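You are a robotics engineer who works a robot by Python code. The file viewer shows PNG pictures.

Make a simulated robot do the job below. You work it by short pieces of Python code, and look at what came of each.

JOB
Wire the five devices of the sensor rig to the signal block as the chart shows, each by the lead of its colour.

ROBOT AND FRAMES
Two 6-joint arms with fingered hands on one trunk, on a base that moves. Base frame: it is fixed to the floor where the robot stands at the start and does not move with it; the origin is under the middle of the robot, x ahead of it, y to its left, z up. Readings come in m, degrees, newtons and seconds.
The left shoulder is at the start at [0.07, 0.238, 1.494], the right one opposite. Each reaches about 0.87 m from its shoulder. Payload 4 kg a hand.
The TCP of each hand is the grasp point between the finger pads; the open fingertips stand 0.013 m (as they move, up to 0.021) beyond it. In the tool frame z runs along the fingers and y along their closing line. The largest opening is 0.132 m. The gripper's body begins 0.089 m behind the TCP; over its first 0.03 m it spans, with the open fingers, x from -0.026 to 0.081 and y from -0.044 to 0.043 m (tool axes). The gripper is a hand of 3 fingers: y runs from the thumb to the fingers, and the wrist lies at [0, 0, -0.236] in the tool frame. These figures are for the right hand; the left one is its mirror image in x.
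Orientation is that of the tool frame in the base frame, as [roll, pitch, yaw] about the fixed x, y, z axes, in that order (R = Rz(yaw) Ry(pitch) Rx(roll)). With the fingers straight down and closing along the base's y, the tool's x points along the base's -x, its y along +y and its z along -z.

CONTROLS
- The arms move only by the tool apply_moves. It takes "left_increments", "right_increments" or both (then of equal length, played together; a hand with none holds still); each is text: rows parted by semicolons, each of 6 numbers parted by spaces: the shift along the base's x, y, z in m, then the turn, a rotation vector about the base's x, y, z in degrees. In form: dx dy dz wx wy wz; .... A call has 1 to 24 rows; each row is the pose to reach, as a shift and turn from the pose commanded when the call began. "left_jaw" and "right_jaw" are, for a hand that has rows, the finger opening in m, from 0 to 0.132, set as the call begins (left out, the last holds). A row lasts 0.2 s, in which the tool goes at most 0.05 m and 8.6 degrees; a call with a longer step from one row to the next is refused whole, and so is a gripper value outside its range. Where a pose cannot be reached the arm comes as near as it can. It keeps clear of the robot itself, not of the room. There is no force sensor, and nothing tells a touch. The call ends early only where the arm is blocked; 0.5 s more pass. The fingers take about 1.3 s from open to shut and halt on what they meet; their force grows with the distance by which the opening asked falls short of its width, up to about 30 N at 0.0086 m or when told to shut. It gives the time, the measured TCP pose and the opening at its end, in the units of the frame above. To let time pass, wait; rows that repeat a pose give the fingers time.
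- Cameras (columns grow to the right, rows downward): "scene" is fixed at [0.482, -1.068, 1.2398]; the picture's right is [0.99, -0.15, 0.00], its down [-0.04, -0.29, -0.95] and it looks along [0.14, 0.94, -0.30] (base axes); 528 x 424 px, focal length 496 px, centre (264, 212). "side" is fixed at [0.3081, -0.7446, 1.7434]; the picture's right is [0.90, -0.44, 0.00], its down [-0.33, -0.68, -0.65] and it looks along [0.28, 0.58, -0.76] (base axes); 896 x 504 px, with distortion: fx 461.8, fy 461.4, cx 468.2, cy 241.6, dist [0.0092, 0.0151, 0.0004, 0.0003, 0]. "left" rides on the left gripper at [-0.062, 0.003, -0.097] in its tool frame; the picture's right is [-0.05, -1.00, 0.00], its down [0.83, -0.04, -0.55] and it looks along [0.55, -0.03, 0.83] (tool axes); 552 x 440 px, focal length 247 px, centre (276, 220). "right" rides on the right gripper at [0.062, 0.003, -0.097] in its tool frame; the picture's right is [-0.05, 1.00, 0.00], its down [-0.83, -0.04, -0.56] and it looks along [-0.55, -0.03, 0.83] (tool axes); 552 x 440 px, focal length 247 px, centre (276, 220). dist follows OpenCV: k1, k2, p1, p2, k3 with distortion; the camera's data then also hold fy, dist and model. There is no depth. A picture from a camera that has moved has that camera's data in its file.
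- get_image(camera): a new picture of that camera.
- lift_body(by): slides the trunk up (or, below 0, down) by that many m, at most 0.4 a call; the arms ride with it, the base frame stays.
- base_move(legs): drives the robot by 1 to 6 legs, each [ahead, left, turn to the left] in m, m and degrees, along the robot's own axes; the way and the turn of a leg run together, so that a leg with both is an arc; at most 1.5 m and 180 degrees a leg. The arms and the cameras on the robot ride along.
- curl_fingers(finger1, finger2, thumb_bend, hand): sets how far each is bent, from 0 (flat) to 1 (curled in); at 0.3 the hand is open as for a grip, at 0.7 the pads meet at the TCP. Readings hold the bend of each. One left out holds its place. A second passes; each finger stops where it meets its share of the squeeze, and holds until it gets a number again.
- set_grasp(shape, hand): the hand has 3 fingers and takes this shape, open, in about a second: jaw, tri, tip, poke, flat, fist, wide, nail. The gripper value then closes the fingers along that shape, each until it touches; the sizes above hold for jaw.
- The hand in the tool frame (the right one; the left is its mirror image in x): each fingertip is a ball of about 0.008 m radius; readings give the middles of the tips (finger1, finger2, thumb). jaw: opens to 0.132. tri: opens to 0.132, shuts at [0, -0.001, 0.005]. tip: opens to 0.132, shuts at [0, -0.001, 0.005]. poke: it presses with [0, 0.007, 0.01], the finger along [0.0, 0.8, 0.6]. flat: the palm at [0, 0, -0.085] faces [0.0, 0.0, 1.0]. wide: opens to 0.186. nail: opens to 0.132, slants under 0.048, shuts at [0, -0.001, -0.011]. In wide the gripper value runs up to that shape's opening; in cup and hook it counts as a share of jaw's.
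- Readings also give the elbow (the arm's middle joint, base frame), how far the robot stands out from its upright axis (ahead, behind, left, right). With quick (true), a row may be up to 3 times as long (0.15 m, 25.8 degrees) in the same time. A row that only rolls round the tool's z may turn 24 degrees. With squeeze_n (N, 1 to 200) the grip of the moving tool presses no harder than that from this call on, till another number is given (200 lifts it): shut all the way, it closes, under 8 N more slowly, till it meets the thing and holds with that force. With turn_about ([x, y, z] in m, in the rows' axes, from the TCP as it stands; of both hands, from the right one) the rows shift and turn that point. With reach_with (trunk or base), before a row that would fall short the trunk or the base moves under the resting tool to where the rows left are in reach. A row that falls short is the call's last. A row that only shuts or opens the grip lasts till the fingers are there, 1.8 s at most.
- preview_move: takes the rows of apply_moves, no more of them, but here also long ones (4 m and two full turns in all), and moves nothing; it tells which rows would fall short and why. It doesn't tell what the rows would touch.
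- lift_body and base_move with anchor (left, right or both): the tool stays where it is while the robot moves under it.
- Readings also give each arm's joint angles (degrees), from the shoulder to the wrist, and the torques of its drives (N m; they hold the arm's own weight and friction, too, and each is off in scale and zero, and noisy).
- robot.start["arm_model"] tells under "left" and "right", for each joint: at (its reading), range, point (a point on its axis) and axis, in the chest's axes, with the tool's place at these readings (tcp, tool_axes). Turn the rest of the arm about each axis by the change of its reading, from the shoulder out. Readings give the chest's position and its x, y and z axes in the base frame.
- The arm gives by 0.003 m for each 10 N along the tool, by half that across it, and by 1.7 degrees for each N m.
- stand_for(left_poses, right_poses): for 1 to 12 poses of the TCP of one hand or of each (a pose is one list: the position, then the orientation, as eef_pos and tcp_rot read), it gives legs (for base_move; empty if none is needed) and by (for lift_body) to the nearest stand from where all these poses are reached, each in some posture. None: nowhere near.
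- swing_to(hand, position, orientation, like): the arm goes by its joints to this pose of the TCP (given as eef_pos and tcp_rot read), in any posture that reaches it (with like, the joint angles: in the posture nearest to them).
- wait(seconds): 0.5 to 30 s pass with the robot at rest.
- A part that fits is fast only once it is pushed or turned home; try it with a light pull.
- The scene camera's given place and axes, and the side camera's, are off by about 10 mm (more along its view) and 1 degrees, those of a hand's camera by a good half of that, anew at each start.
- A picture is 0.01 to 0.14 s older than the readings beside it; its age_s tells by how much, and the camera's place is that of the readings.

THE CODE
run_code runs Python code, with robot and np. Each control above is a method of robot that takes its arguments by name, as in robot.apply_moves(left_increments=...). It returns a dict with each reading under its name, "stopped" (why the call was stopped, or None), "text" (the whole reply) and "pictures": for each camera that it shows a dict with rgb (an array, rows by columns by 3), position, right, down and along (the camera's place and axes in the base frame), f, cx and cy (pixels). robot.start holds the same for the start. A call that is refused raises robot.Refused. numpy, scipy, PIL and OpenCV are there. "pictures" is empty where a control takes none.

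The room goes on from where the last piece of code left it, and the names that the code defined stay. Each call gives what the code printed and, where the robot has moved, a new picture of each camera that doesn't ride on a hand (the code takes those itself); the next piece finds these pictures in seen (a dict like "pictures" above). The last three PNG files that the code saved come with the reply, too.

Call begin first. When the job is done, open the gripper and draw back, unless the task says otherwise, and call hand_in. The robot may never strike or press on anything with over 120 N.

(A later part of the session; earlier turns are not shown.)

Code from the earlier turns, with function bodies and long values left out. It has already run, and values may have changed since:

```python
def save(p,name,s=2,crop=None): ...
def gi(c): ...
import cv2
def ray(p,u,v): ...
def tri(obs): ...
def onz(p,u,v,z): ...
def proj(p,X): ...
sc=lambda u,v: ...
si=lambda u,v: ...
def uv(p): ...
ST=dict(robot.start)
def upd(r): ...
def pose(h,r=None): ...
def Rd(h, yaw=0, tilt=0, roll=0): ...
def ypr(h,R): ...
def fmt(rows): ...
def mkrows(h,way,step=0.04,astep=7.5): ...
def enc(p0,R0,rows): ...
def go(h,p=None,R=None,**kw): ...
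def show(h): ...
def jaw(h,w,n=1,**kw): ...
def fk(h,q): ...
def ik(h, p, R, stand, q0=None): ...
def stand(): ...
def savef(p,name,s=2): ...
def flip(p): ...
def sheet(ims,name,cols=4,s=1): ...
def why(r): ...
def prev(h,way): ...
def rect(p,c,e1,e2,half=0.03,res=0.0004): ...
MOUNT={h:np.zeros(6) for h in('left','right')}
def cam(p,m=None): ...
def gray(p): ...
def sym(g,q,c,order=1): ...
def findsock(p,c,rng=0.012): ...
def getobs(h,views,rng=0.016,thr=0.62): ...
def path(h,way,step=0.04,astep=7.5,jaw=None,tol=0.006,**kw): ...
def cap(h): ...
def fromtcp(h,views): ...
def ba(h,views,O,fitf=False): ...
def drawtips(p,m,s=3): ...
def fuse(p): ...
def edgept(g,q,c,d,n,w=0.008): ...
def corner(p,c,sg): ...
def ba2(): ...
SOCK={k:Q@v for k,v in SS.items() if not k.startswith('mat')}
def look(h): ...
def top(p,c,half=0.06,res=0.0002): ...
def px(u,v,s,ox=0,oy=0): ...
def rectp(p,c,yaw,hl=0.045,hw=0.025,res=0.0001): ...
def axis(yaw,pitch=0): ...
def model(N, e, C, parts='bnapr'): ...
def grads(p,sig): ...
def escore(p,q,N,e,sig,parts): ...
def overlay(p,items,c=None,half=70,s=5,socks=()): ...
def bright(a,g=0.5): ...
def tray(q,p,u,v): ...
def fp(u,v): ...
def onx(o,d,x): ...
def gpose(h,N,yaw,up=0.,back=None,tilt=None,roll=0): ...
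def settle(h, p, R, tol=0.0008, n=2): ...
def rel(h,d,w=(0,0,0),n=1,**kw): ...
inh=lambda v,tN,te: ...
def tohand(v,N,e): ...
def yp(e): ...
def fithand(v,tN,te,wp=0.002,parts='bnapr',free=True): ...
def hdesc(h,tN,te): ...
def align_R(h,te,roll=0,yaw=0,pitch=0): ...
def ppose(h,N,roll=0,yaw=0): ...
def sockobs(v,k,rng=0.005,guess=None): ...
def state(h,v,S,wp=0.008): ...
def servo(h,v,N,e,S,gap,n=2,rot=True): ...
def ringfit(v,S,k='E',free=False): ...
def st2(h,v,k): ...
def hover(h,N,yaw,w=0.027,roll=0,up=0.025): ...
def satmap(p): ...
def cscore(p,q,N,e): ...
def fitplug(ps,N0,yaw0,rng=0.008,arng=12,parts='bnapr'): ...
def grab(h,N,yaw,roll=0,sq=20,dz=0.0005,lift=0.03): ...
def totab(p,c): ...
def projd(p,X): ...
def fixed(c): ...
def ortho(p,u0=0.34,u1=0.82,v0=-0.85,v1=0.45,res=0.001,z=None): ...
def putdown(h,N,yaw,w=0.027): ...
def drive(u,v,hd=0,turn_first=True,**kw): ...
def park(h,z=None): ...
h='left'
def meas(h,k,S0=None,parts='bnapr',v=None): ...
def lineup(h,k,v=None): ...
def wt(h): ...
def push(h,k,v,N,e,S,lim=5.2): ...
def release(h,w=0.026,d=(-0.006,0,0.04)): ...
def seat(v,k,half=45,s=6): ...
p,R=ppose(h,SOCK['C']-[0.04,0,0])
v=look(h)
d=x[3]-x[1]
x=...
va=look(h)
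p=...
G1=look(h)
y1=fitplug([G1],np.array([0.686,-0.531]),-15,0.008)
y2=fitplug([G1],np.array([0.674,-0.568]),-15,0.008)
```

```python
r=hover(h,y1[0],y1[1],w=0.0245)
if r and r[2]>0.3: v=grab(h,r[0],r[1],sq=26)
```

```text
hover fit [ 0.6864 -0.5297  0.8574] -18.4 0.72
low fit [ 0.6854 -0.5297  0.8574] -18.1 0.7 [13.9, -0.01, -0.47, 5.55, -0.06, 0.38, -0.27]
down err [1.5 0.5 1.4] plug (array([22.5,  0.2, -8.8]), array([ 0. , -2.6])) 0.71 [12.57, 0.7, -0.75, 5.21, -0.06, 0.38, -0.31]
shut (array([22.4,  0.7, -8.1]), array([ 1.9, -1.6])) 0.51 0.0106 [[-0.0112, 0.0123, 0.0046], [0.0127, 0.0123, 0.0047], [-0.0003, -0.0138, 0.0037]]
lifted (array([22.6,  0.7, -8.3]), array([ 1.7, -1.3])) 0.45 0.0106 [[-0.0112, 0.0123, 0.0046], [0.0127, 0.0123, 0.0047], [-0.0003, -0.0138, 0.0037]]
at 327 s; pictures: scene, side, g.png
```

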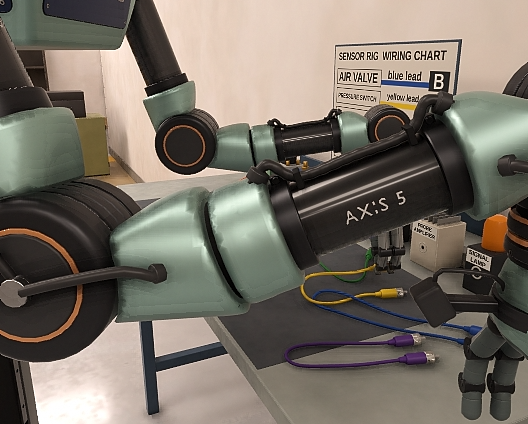

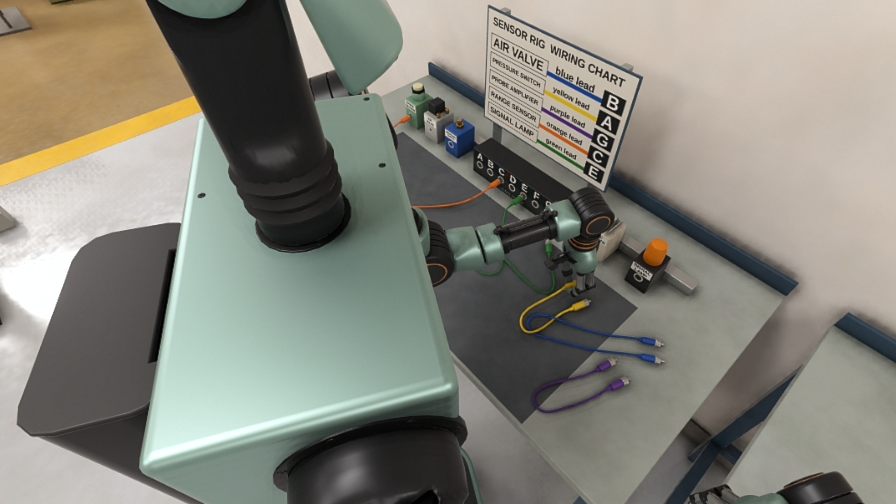

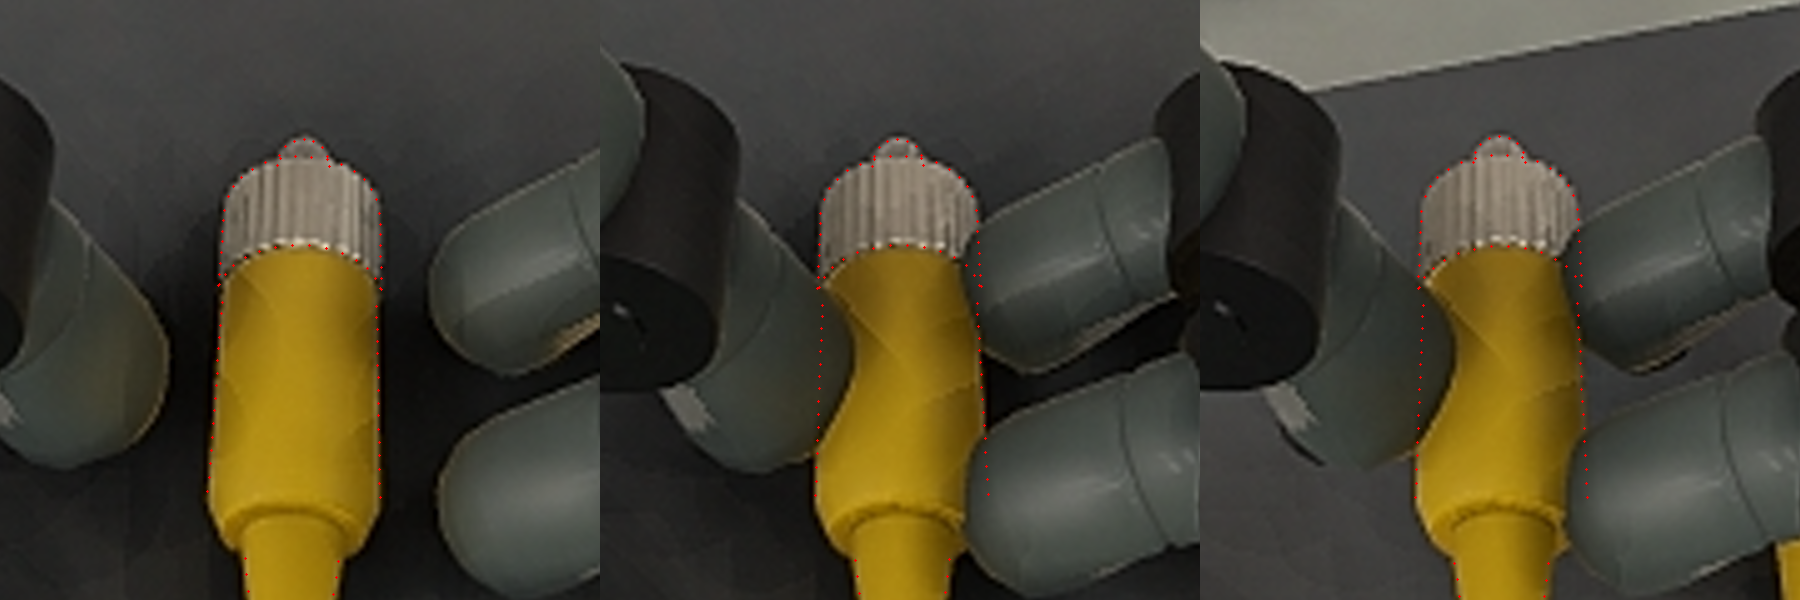

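```python
upd(robot.lift_body(by=0.076))
go(h,(0.65,-0.52,1.02),Rd(h,-22,20),step=0.02)
drive(0.0,-0.52,-27);show(h);a=gi('scene');a2=gi('side')
go(h,(0.55,-0.51,1.12),Rd(h,-25,35),step=0.015,astep=4);b=gi('scene');b2=gi('side');show(h)
sheet([x['rgb'][100:400,220:528] for x in(a,b)],'sc.png',2,3);sheet([x['rgb'][150:430,420:720] for x in(a2,b2)],'si.png',2,3)
```

```text
stand [ -0.0011  -0.5174 -26.8422   1.4924]
left [ 0.5406 -0.5162  1.0206] [-21.3  19.9  -0.5] open 0.0105 q [-1.5, 1.1, 0.0, 109.9, -0.5, -88.7, -84.2] t 331.8
left [ 0.5502 -0.5097  1.1186] [-24.9  34.7   0.1] open 0.0105 q [-6.0, 5.4, 0.0, 128.2, 2.8, -87.4, -84.9] t 333.7
at 334 s; pictures: scene, side, sc.png, si.png
```

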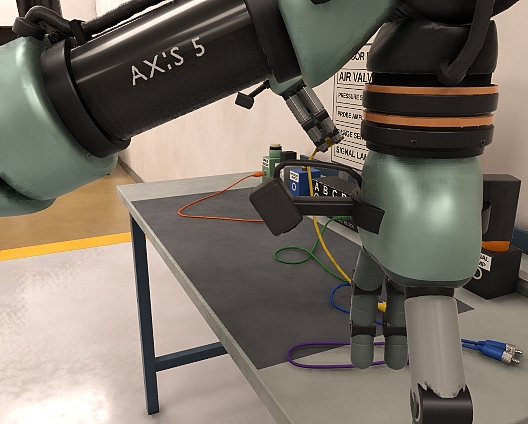

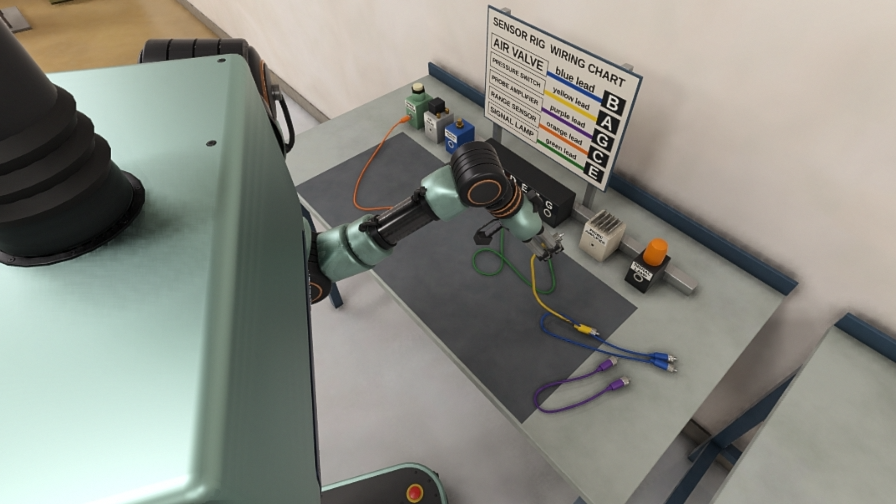

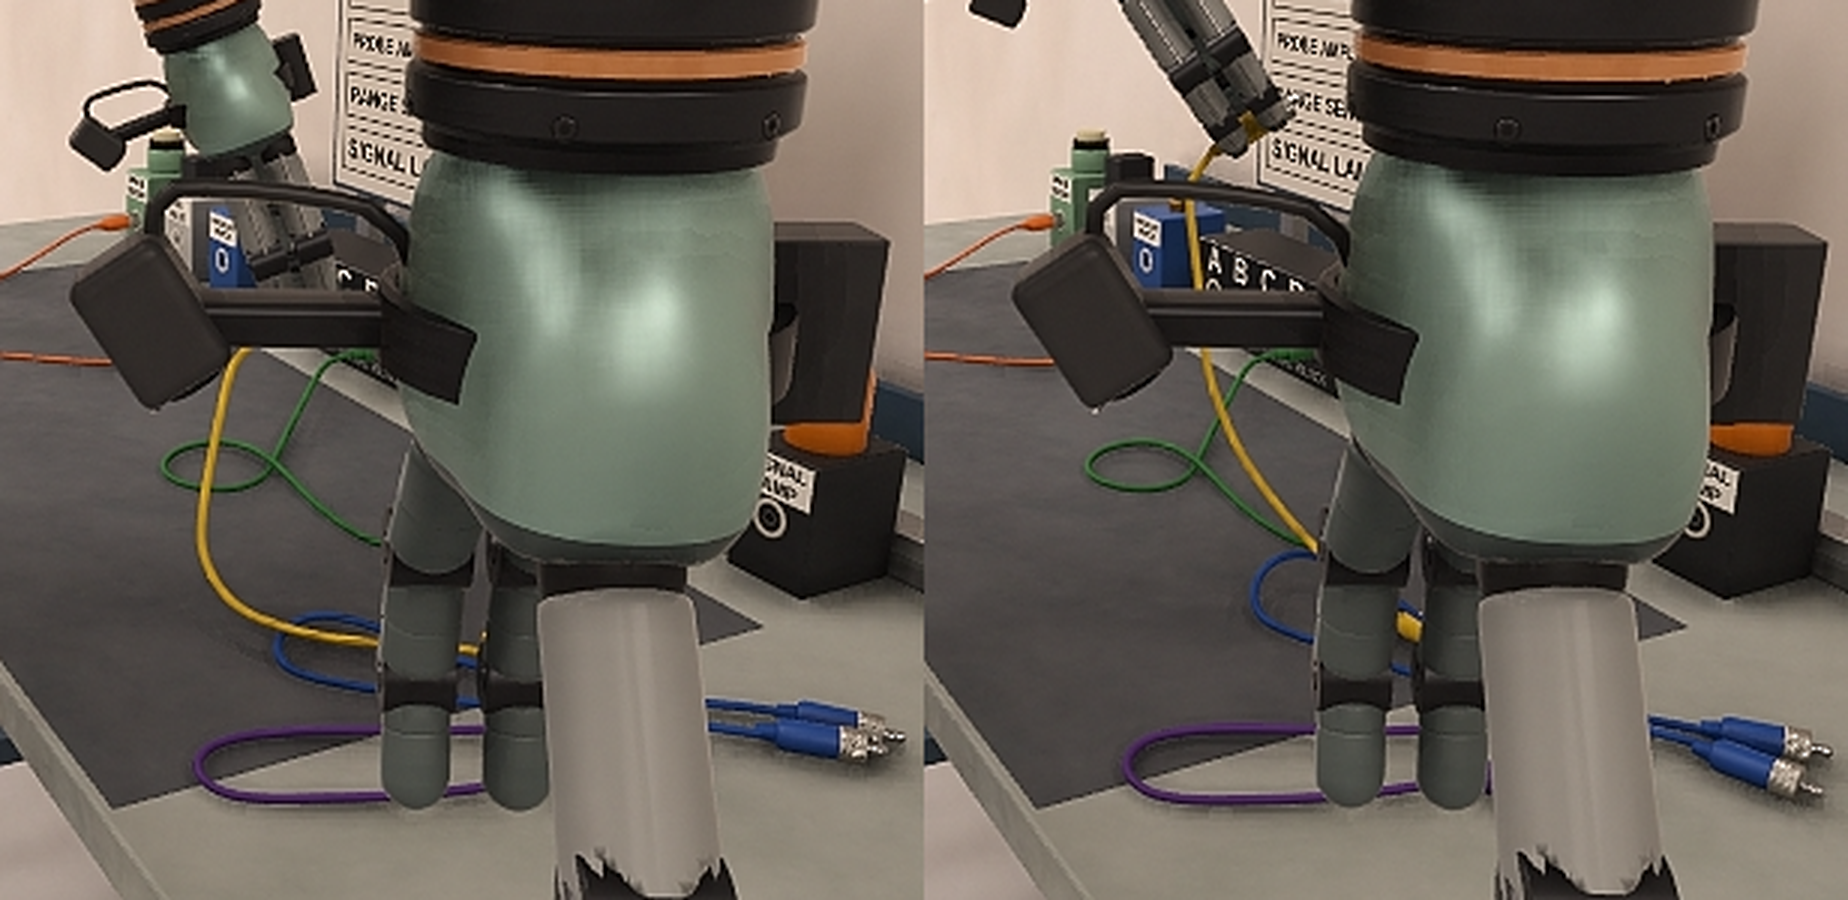

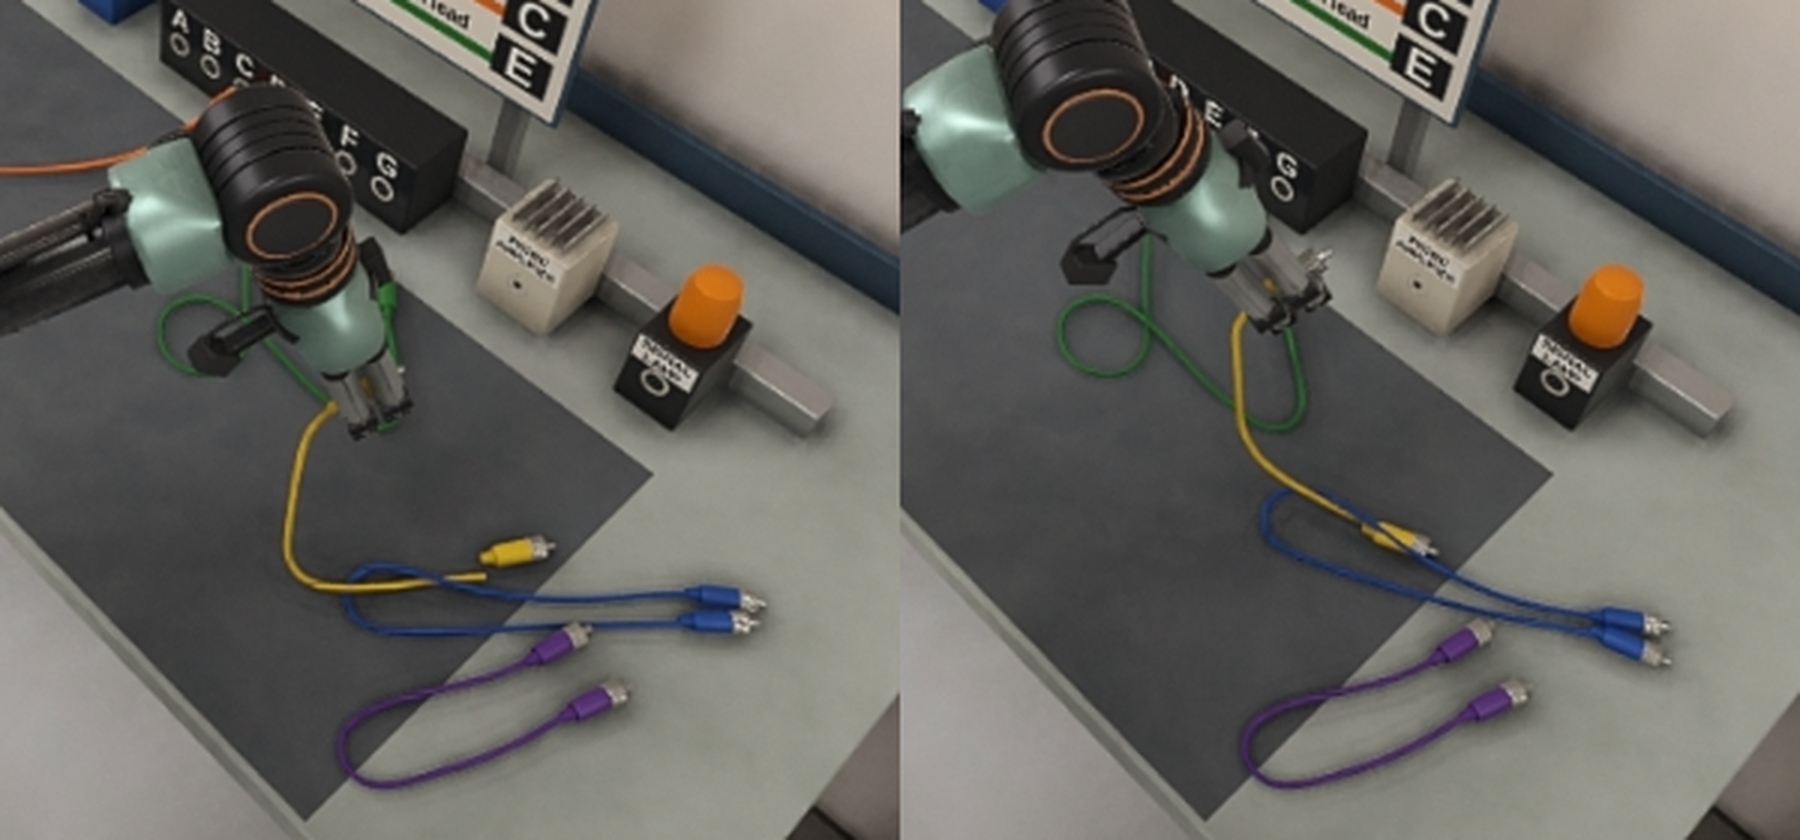

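```python
go(h,(0.59,-0.54,1.19),Rd(h,-25,48),step=0.01,astep=3);upd(robot.wait(seconds=1));a=gi('scene');a2=gi('side')
go(h,(0.61,-0.55,1.25),Rd(h,-25,58),step=0.01,astep=3);upd(robot.wait(seconds=1));b=gi('scene');b2=gi('side');show(h)
sheet([x['rgb'][150:430,420:720] for x in(a2,b2)],'si.png',2,3)
```

```text
left [ 0.6062 -0.55    1.2477] [-24.9  58.    0.1] open 0.0104 q [1.3, 0.4, 0.0, 133.7, -1.8, -76.7, -88.1] t 344.4
at 344 s; pictures: scene, side, si.png
```

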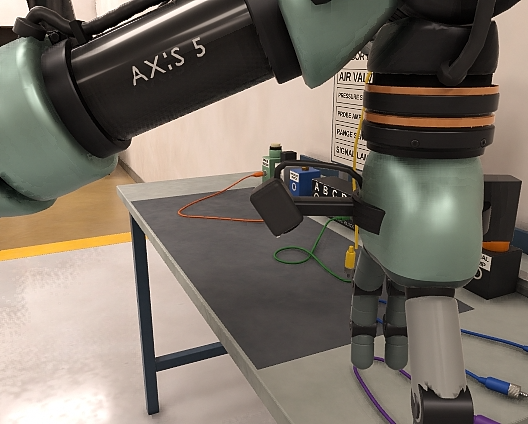

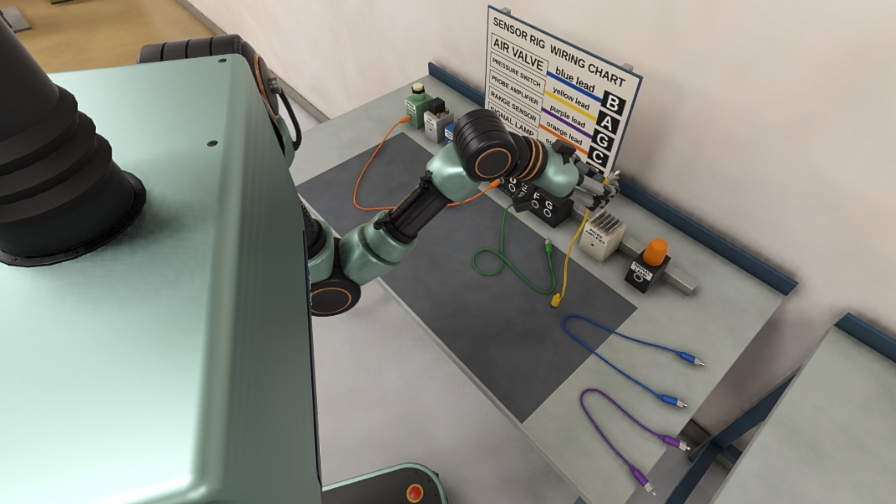

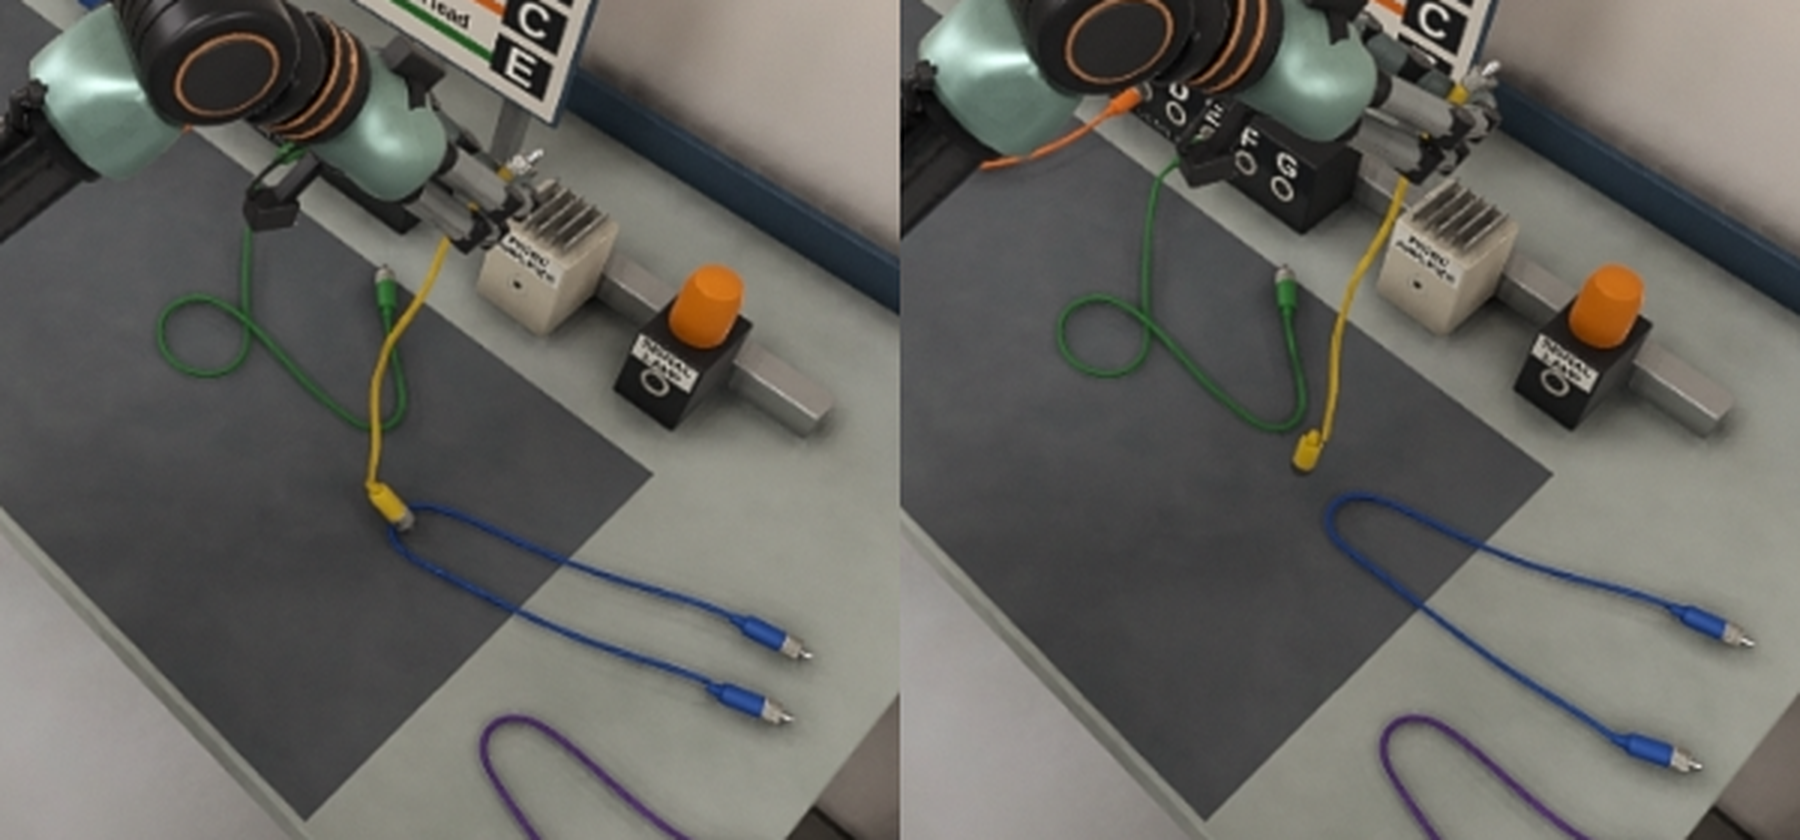

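```python
s1=fixed('side');save(ortho(s1,0.33,0.8,-1.0,-0.5,0.0005),'si.png',1);save(s1,'si2.png',4,(540,300,760,504))
print(ST['time']);save(flip(cap('right')),'r.png',2)
```

```text
344.4
at 349 s; pictures: si.png, si2.png, r.png
```

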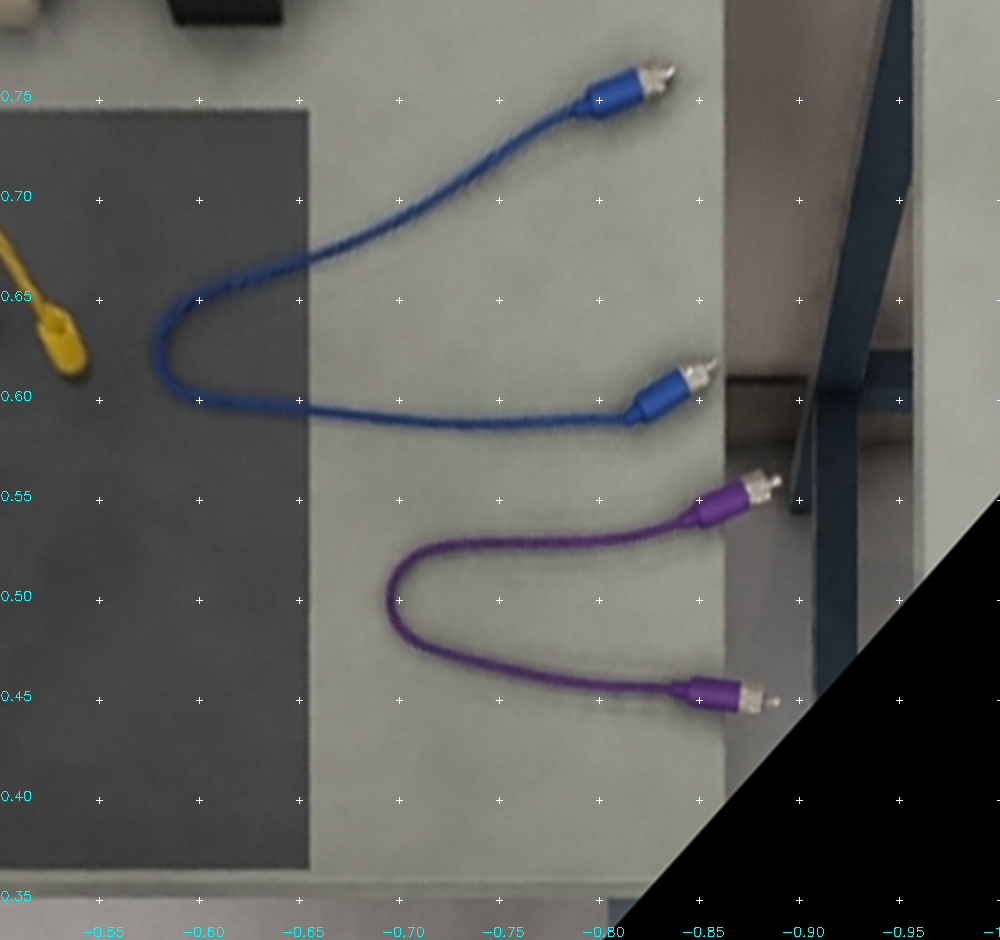

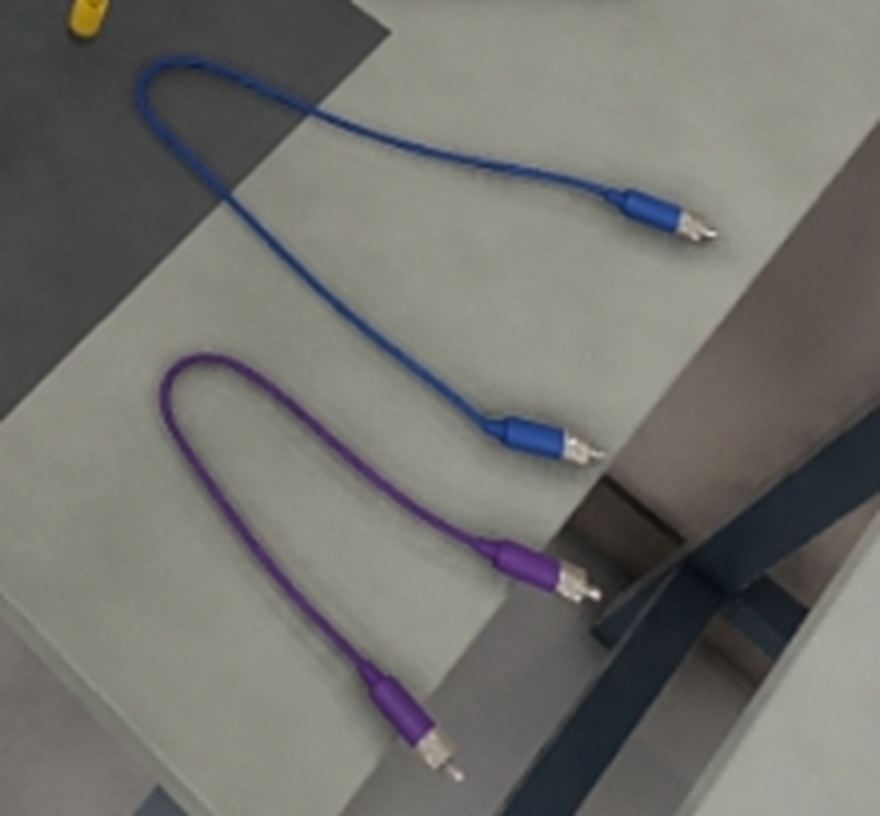

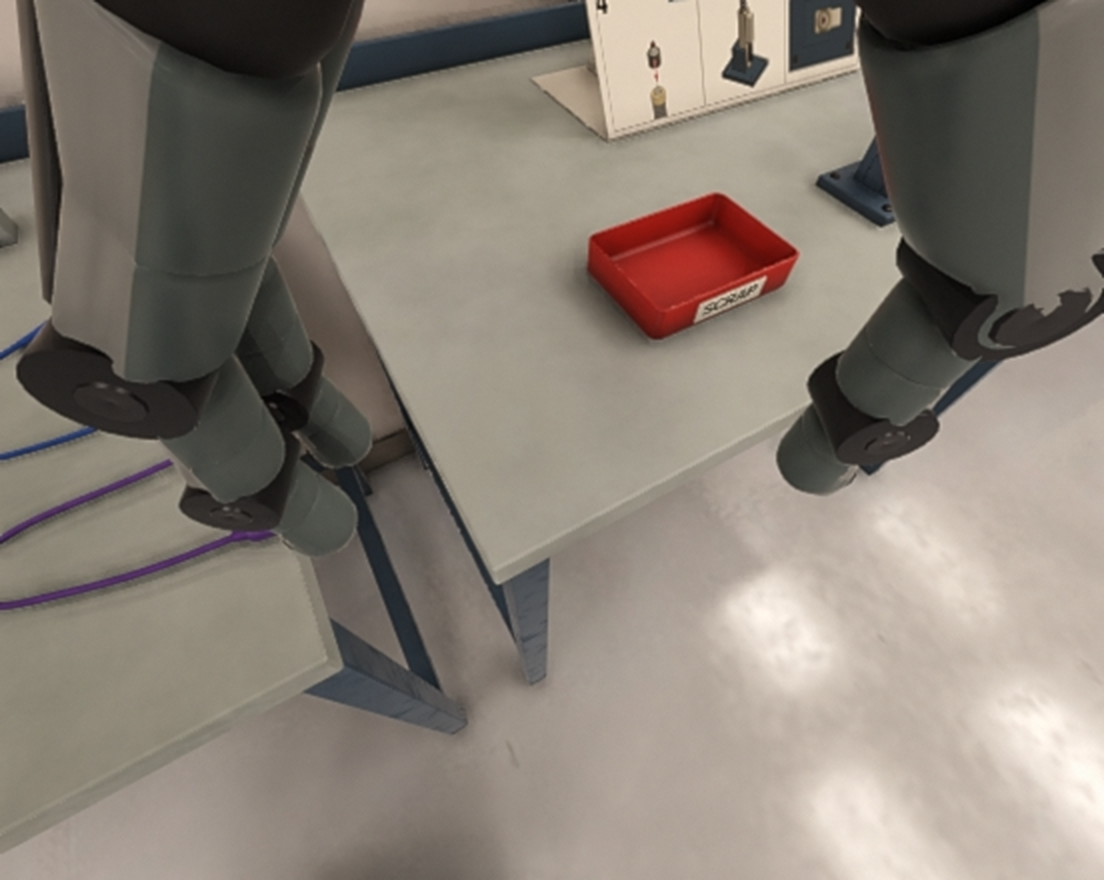

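```python
go('left',(0.62,-0.555,1.29),Rd('left',-25,60),step=0.025)
upd(robot.base_move(legs=[[0,0,27]]))
h='right';go(h,(0.455,-0.82,0.93),Rd(h,-92,2.5),jaw=0.06,astep=8.3);G1=look(h);s1=fixed('side');show(h);show('left')
save(ortho(G1,0.38,0.68,-0.95,-0.7,0.0003),'r2.png',1);save(flip(G1),'r.png',2)
```

```text
right [ 0.4544 -0.8196  0.9294] [-91.9   2.7  -0.4] open 0.0599 q [6.7, 8.1, 0.0, 86.0, 5.4, -93.1, 1.4] t 359.6
left [ 0.5701 -0.2685  1.2914] [ 2.4 60.3  0.1] open 0.0104 q [8.0, 1.4, 0.0, 134.0, -1.2, -81.8, -87.6] t 359.6
at 360 s; pictures: scene, side, r2.png, r.png
```

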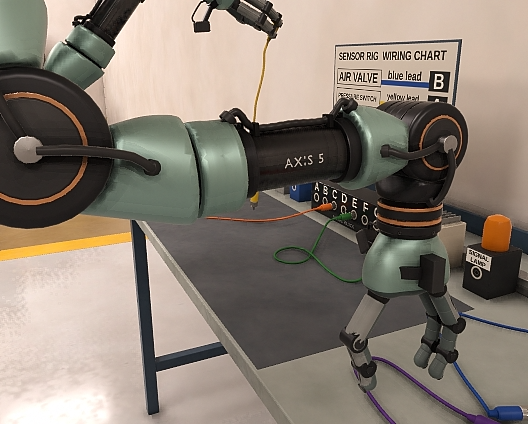

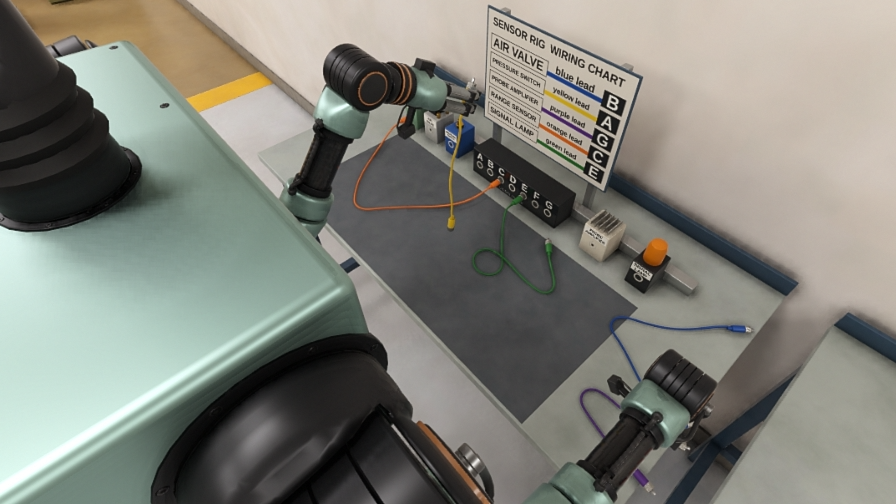

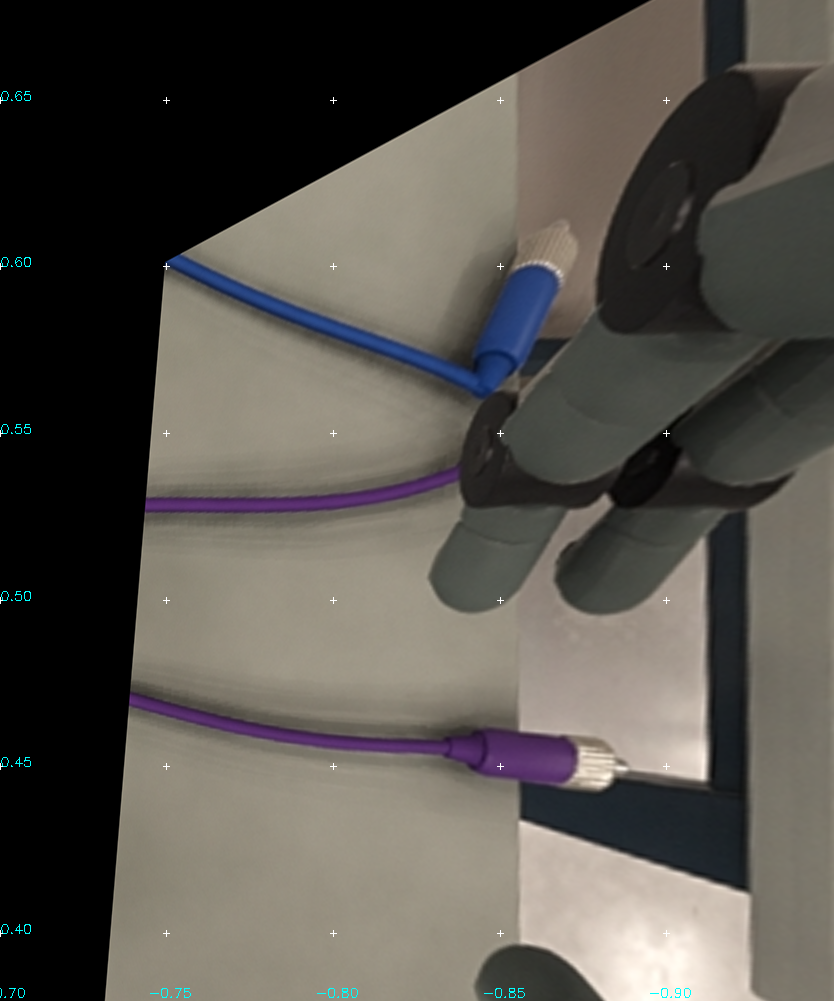

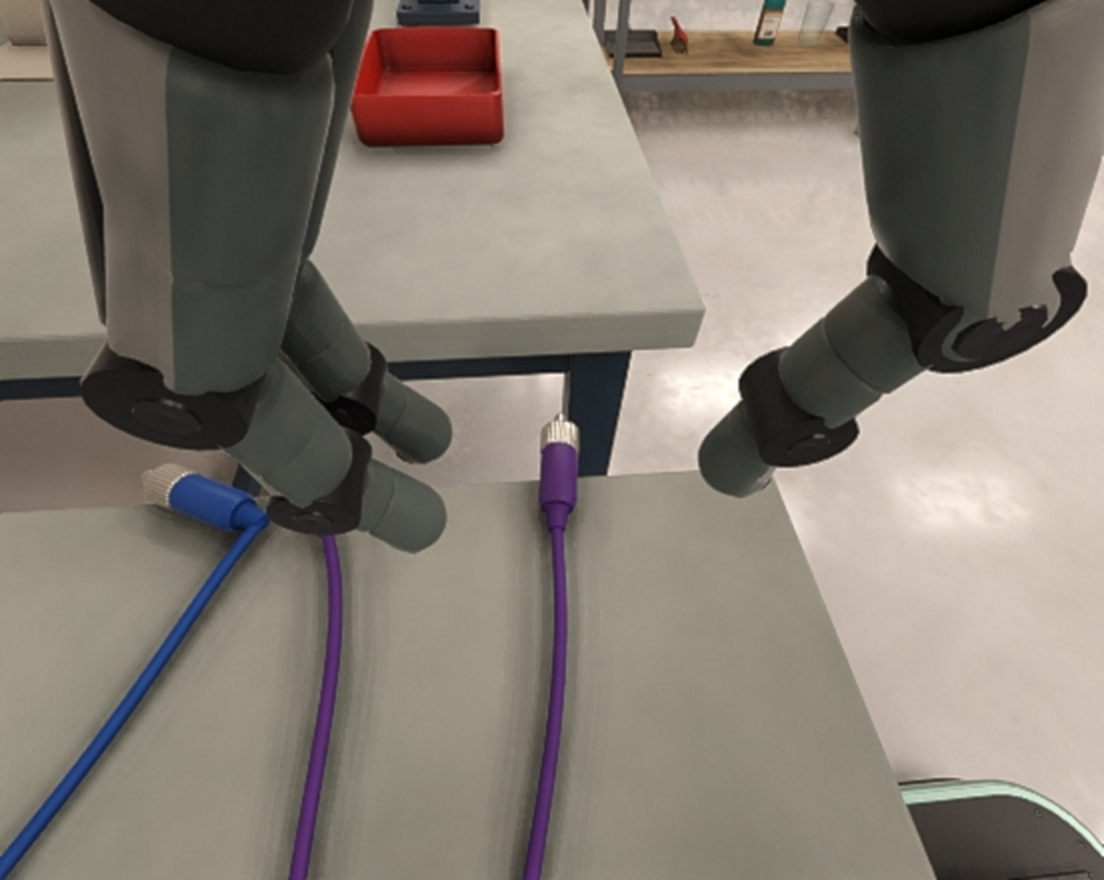

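```python
def colpts(p,col='blue',z=0.853,box=(0.45,1.0,-0.875,-0.5)):
    q=cam(p) if p['h'] in MOUNT else p
    hsv=cv2.cvtColor(p['rgb'],cv2.COLOR_RGB2HSV).astype(int);H,S_,V_=hsv[...,0],hsv[...,1],hsv[...,2]
    lo,hi={'blue':(104,118),'purple':(128,150),'yellow':(20,32),'green':(48,72),'orange':(6,16)}[col]
    m=(H>=lo)&(H<=hi)&(S_>135)&(V_>65);ys,xs=np.nonzero(m)
    d=q['along']+np.outer((xs+.5-q['cx'])/q['f'],q['right'])+np.outer((ys+.5-q['cy'])/q.get('fy',q['f']),q['down'])
    X=q['position']+d*((z-q['position'][2])/d[:,2:3]);k=(d[:,2]<0)&(X[:,0]>box[0])&(X[:,0]<box[1])&(X[:,1]>box[2])&(X[:,1]<box[3])
    return X[k]
h='right'
drive(0.17,-0.37,0)
G1=fuse(cap(h));X=colpts(G1);top_=X[X[:,1]>np.percentile(X[:,1],99.5)-0.01];ap=top_.mean(0);print(len(X),'apex',ap,ST['time'])
if len(X)>200 and ap[1]>-0.80:
    u=float(np.clip(ap[0],0.63,0.75));vh=max(ap[1]-0.055,-0.84);R=Rd(h,-92,2.5)
    ok=path(h,[((u,vh,0.905),R),((u,vh,0.88),R),((u,vh,0.868),R),((u,vh,0.8634),R)],jaw=0.012,step=0.035);G2=fuse(cap(h));show(h);print(ST[h+'_joint torques'])
    if ok:
        rel(h,(0.61-u,-0.565-vh,0),n=12);G3=fuse(cap(h));show(h)
        sheet([flip(G1),flip(G2),flip(G3)],'r.png',3,1.2)
else: save(flip(G1),'r.png',2)
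save(ortho(fixed('side'),0.33,1.05,-0.95,-0.4,0.0007),'si.png',1)
```

```text
stand [ 0.1712 -0.3694  0.0578  1.4927]
1958 apex [ 0.7181 -0.6579  0.853 ] 365.8
right [ 0.7187 -0.7144  0.8639] [-92.1   2.3   0. ] open 0.0115 q [32.9, 9.5, 0.0, 35.2, 6.0, -68.3, -5.4] t 367.8
[11.4, 2.86, 0.01, 4.43, -0.02, -0.06, 0.04]
right [ 0.6092 -0.5654  0.8651] [-92.1   2.5   0. ] open 0.0127 q [5.3, -6.6, 0.0, 76.0, -9.2, -81.5, 4.1] t 370.7
at 372 s; pictures: scene, side, r.png, si.png
```

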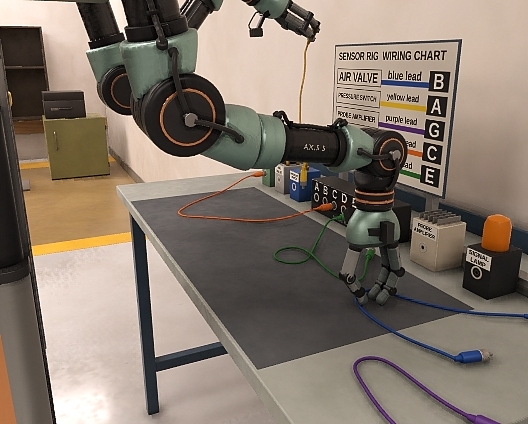

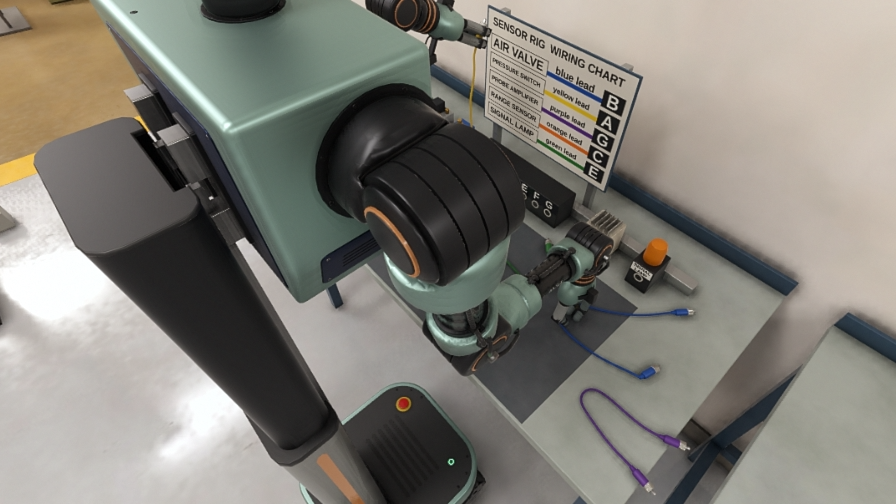

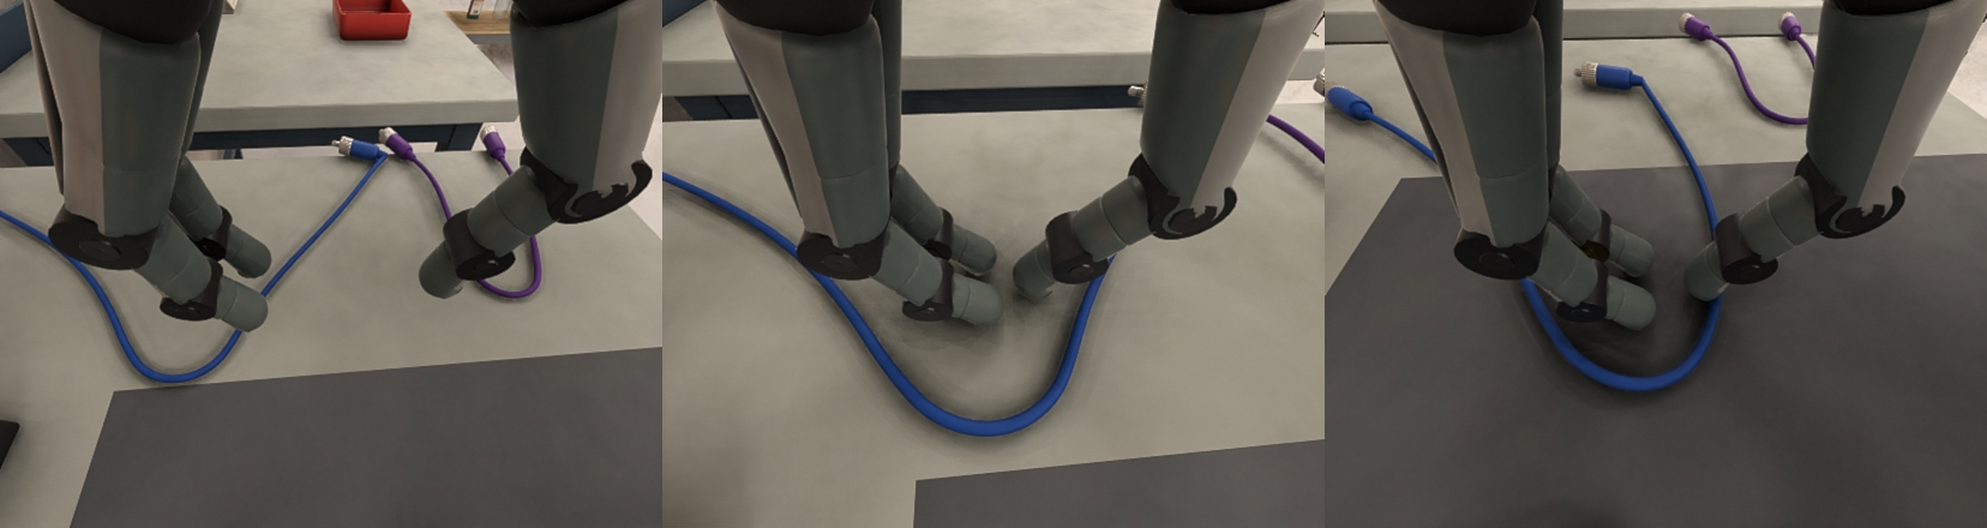

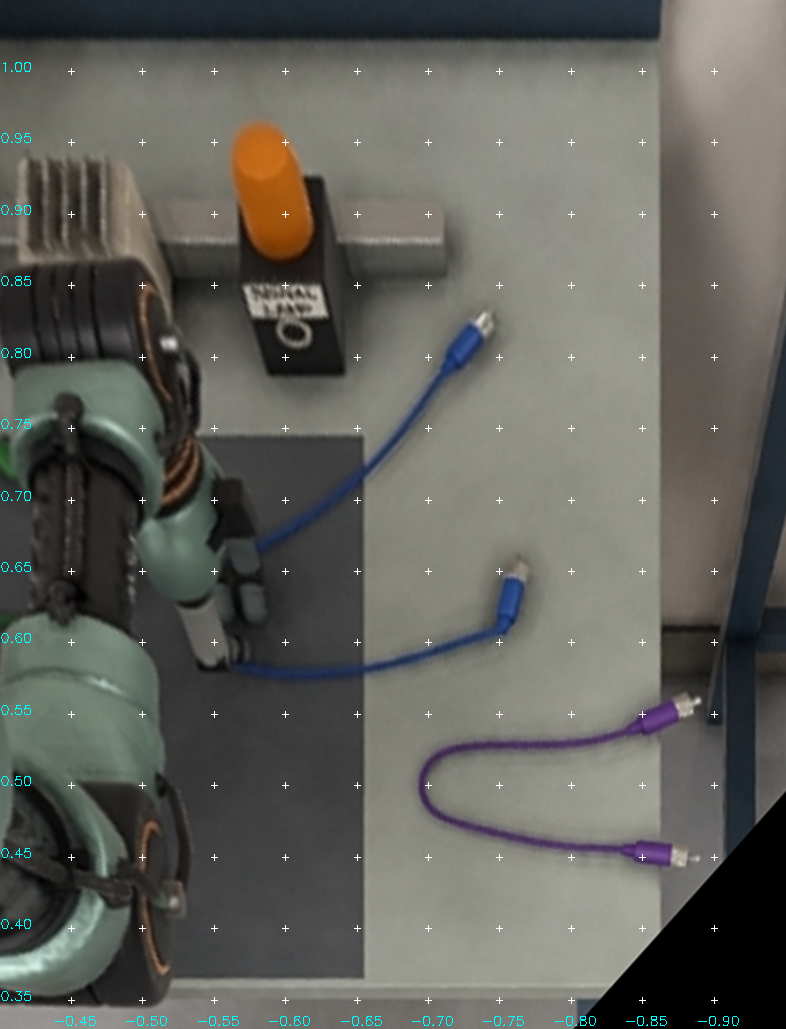

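```python
R=Rd(h,-92,2.5);rel(h,(0,-0.005,0.045),n=2)
go(h,(0.50,-0.70,0.915),R);G1=fuse(cap(h));X=colpts(G1,'purple',box=(0.38,0.62,-0.9,-0.6));ap=X[X[:,1]>X[:,1].max()-0.008].mean(0);print(len(X),ap)
if len(X)>200 and abs(ap[0]-0.5)<0.02 and abs(ap[1]+0.695)<0.02:
    u=0.497;vh=-0.76
    ok=path(h,[((u,vh,0.905),R),((u,vh,0.88),R),((u,vh,0.868),R),((u,vh,0.8638),R)],step=0.035);G2=fuse(cap(h));show(h)
    if ok:
        rel(h,(-0.015,0.13,0),n=10);upd(robot.base_move(legs=[[0,0.13,0]]));G3=fuse(cap(h));show(h)
        sheet([flip(G1),flip(G2),flip(G3)],'r.png',3,1.2)
else: save(flip(G1),'r.png',2)
save(ortho(fixed('side'),0.33,1.05,-0.95,-0.3,0.0007),'si.png',1)
```

```text
345 [ 0.5092 -0.6947  0.853 ]
right [ 0.4998 -0.7591  0.8638] [-92.1   2.5   0.3] open 0.0141 q [-14.1, 24.5, 0.0, 90.2, 21.9, -75.9, 2.7] t 379.6
right [ 0.4842 -0.4993  0.8638] [-91.9   2.5   0.4] open 0.0097 q [-17.2, 3.0, 0.0, 98.3, 0.3, -80.8, 2.8] t 384.1
at 385 s; pictures: scene, side, r.png, si.png
```

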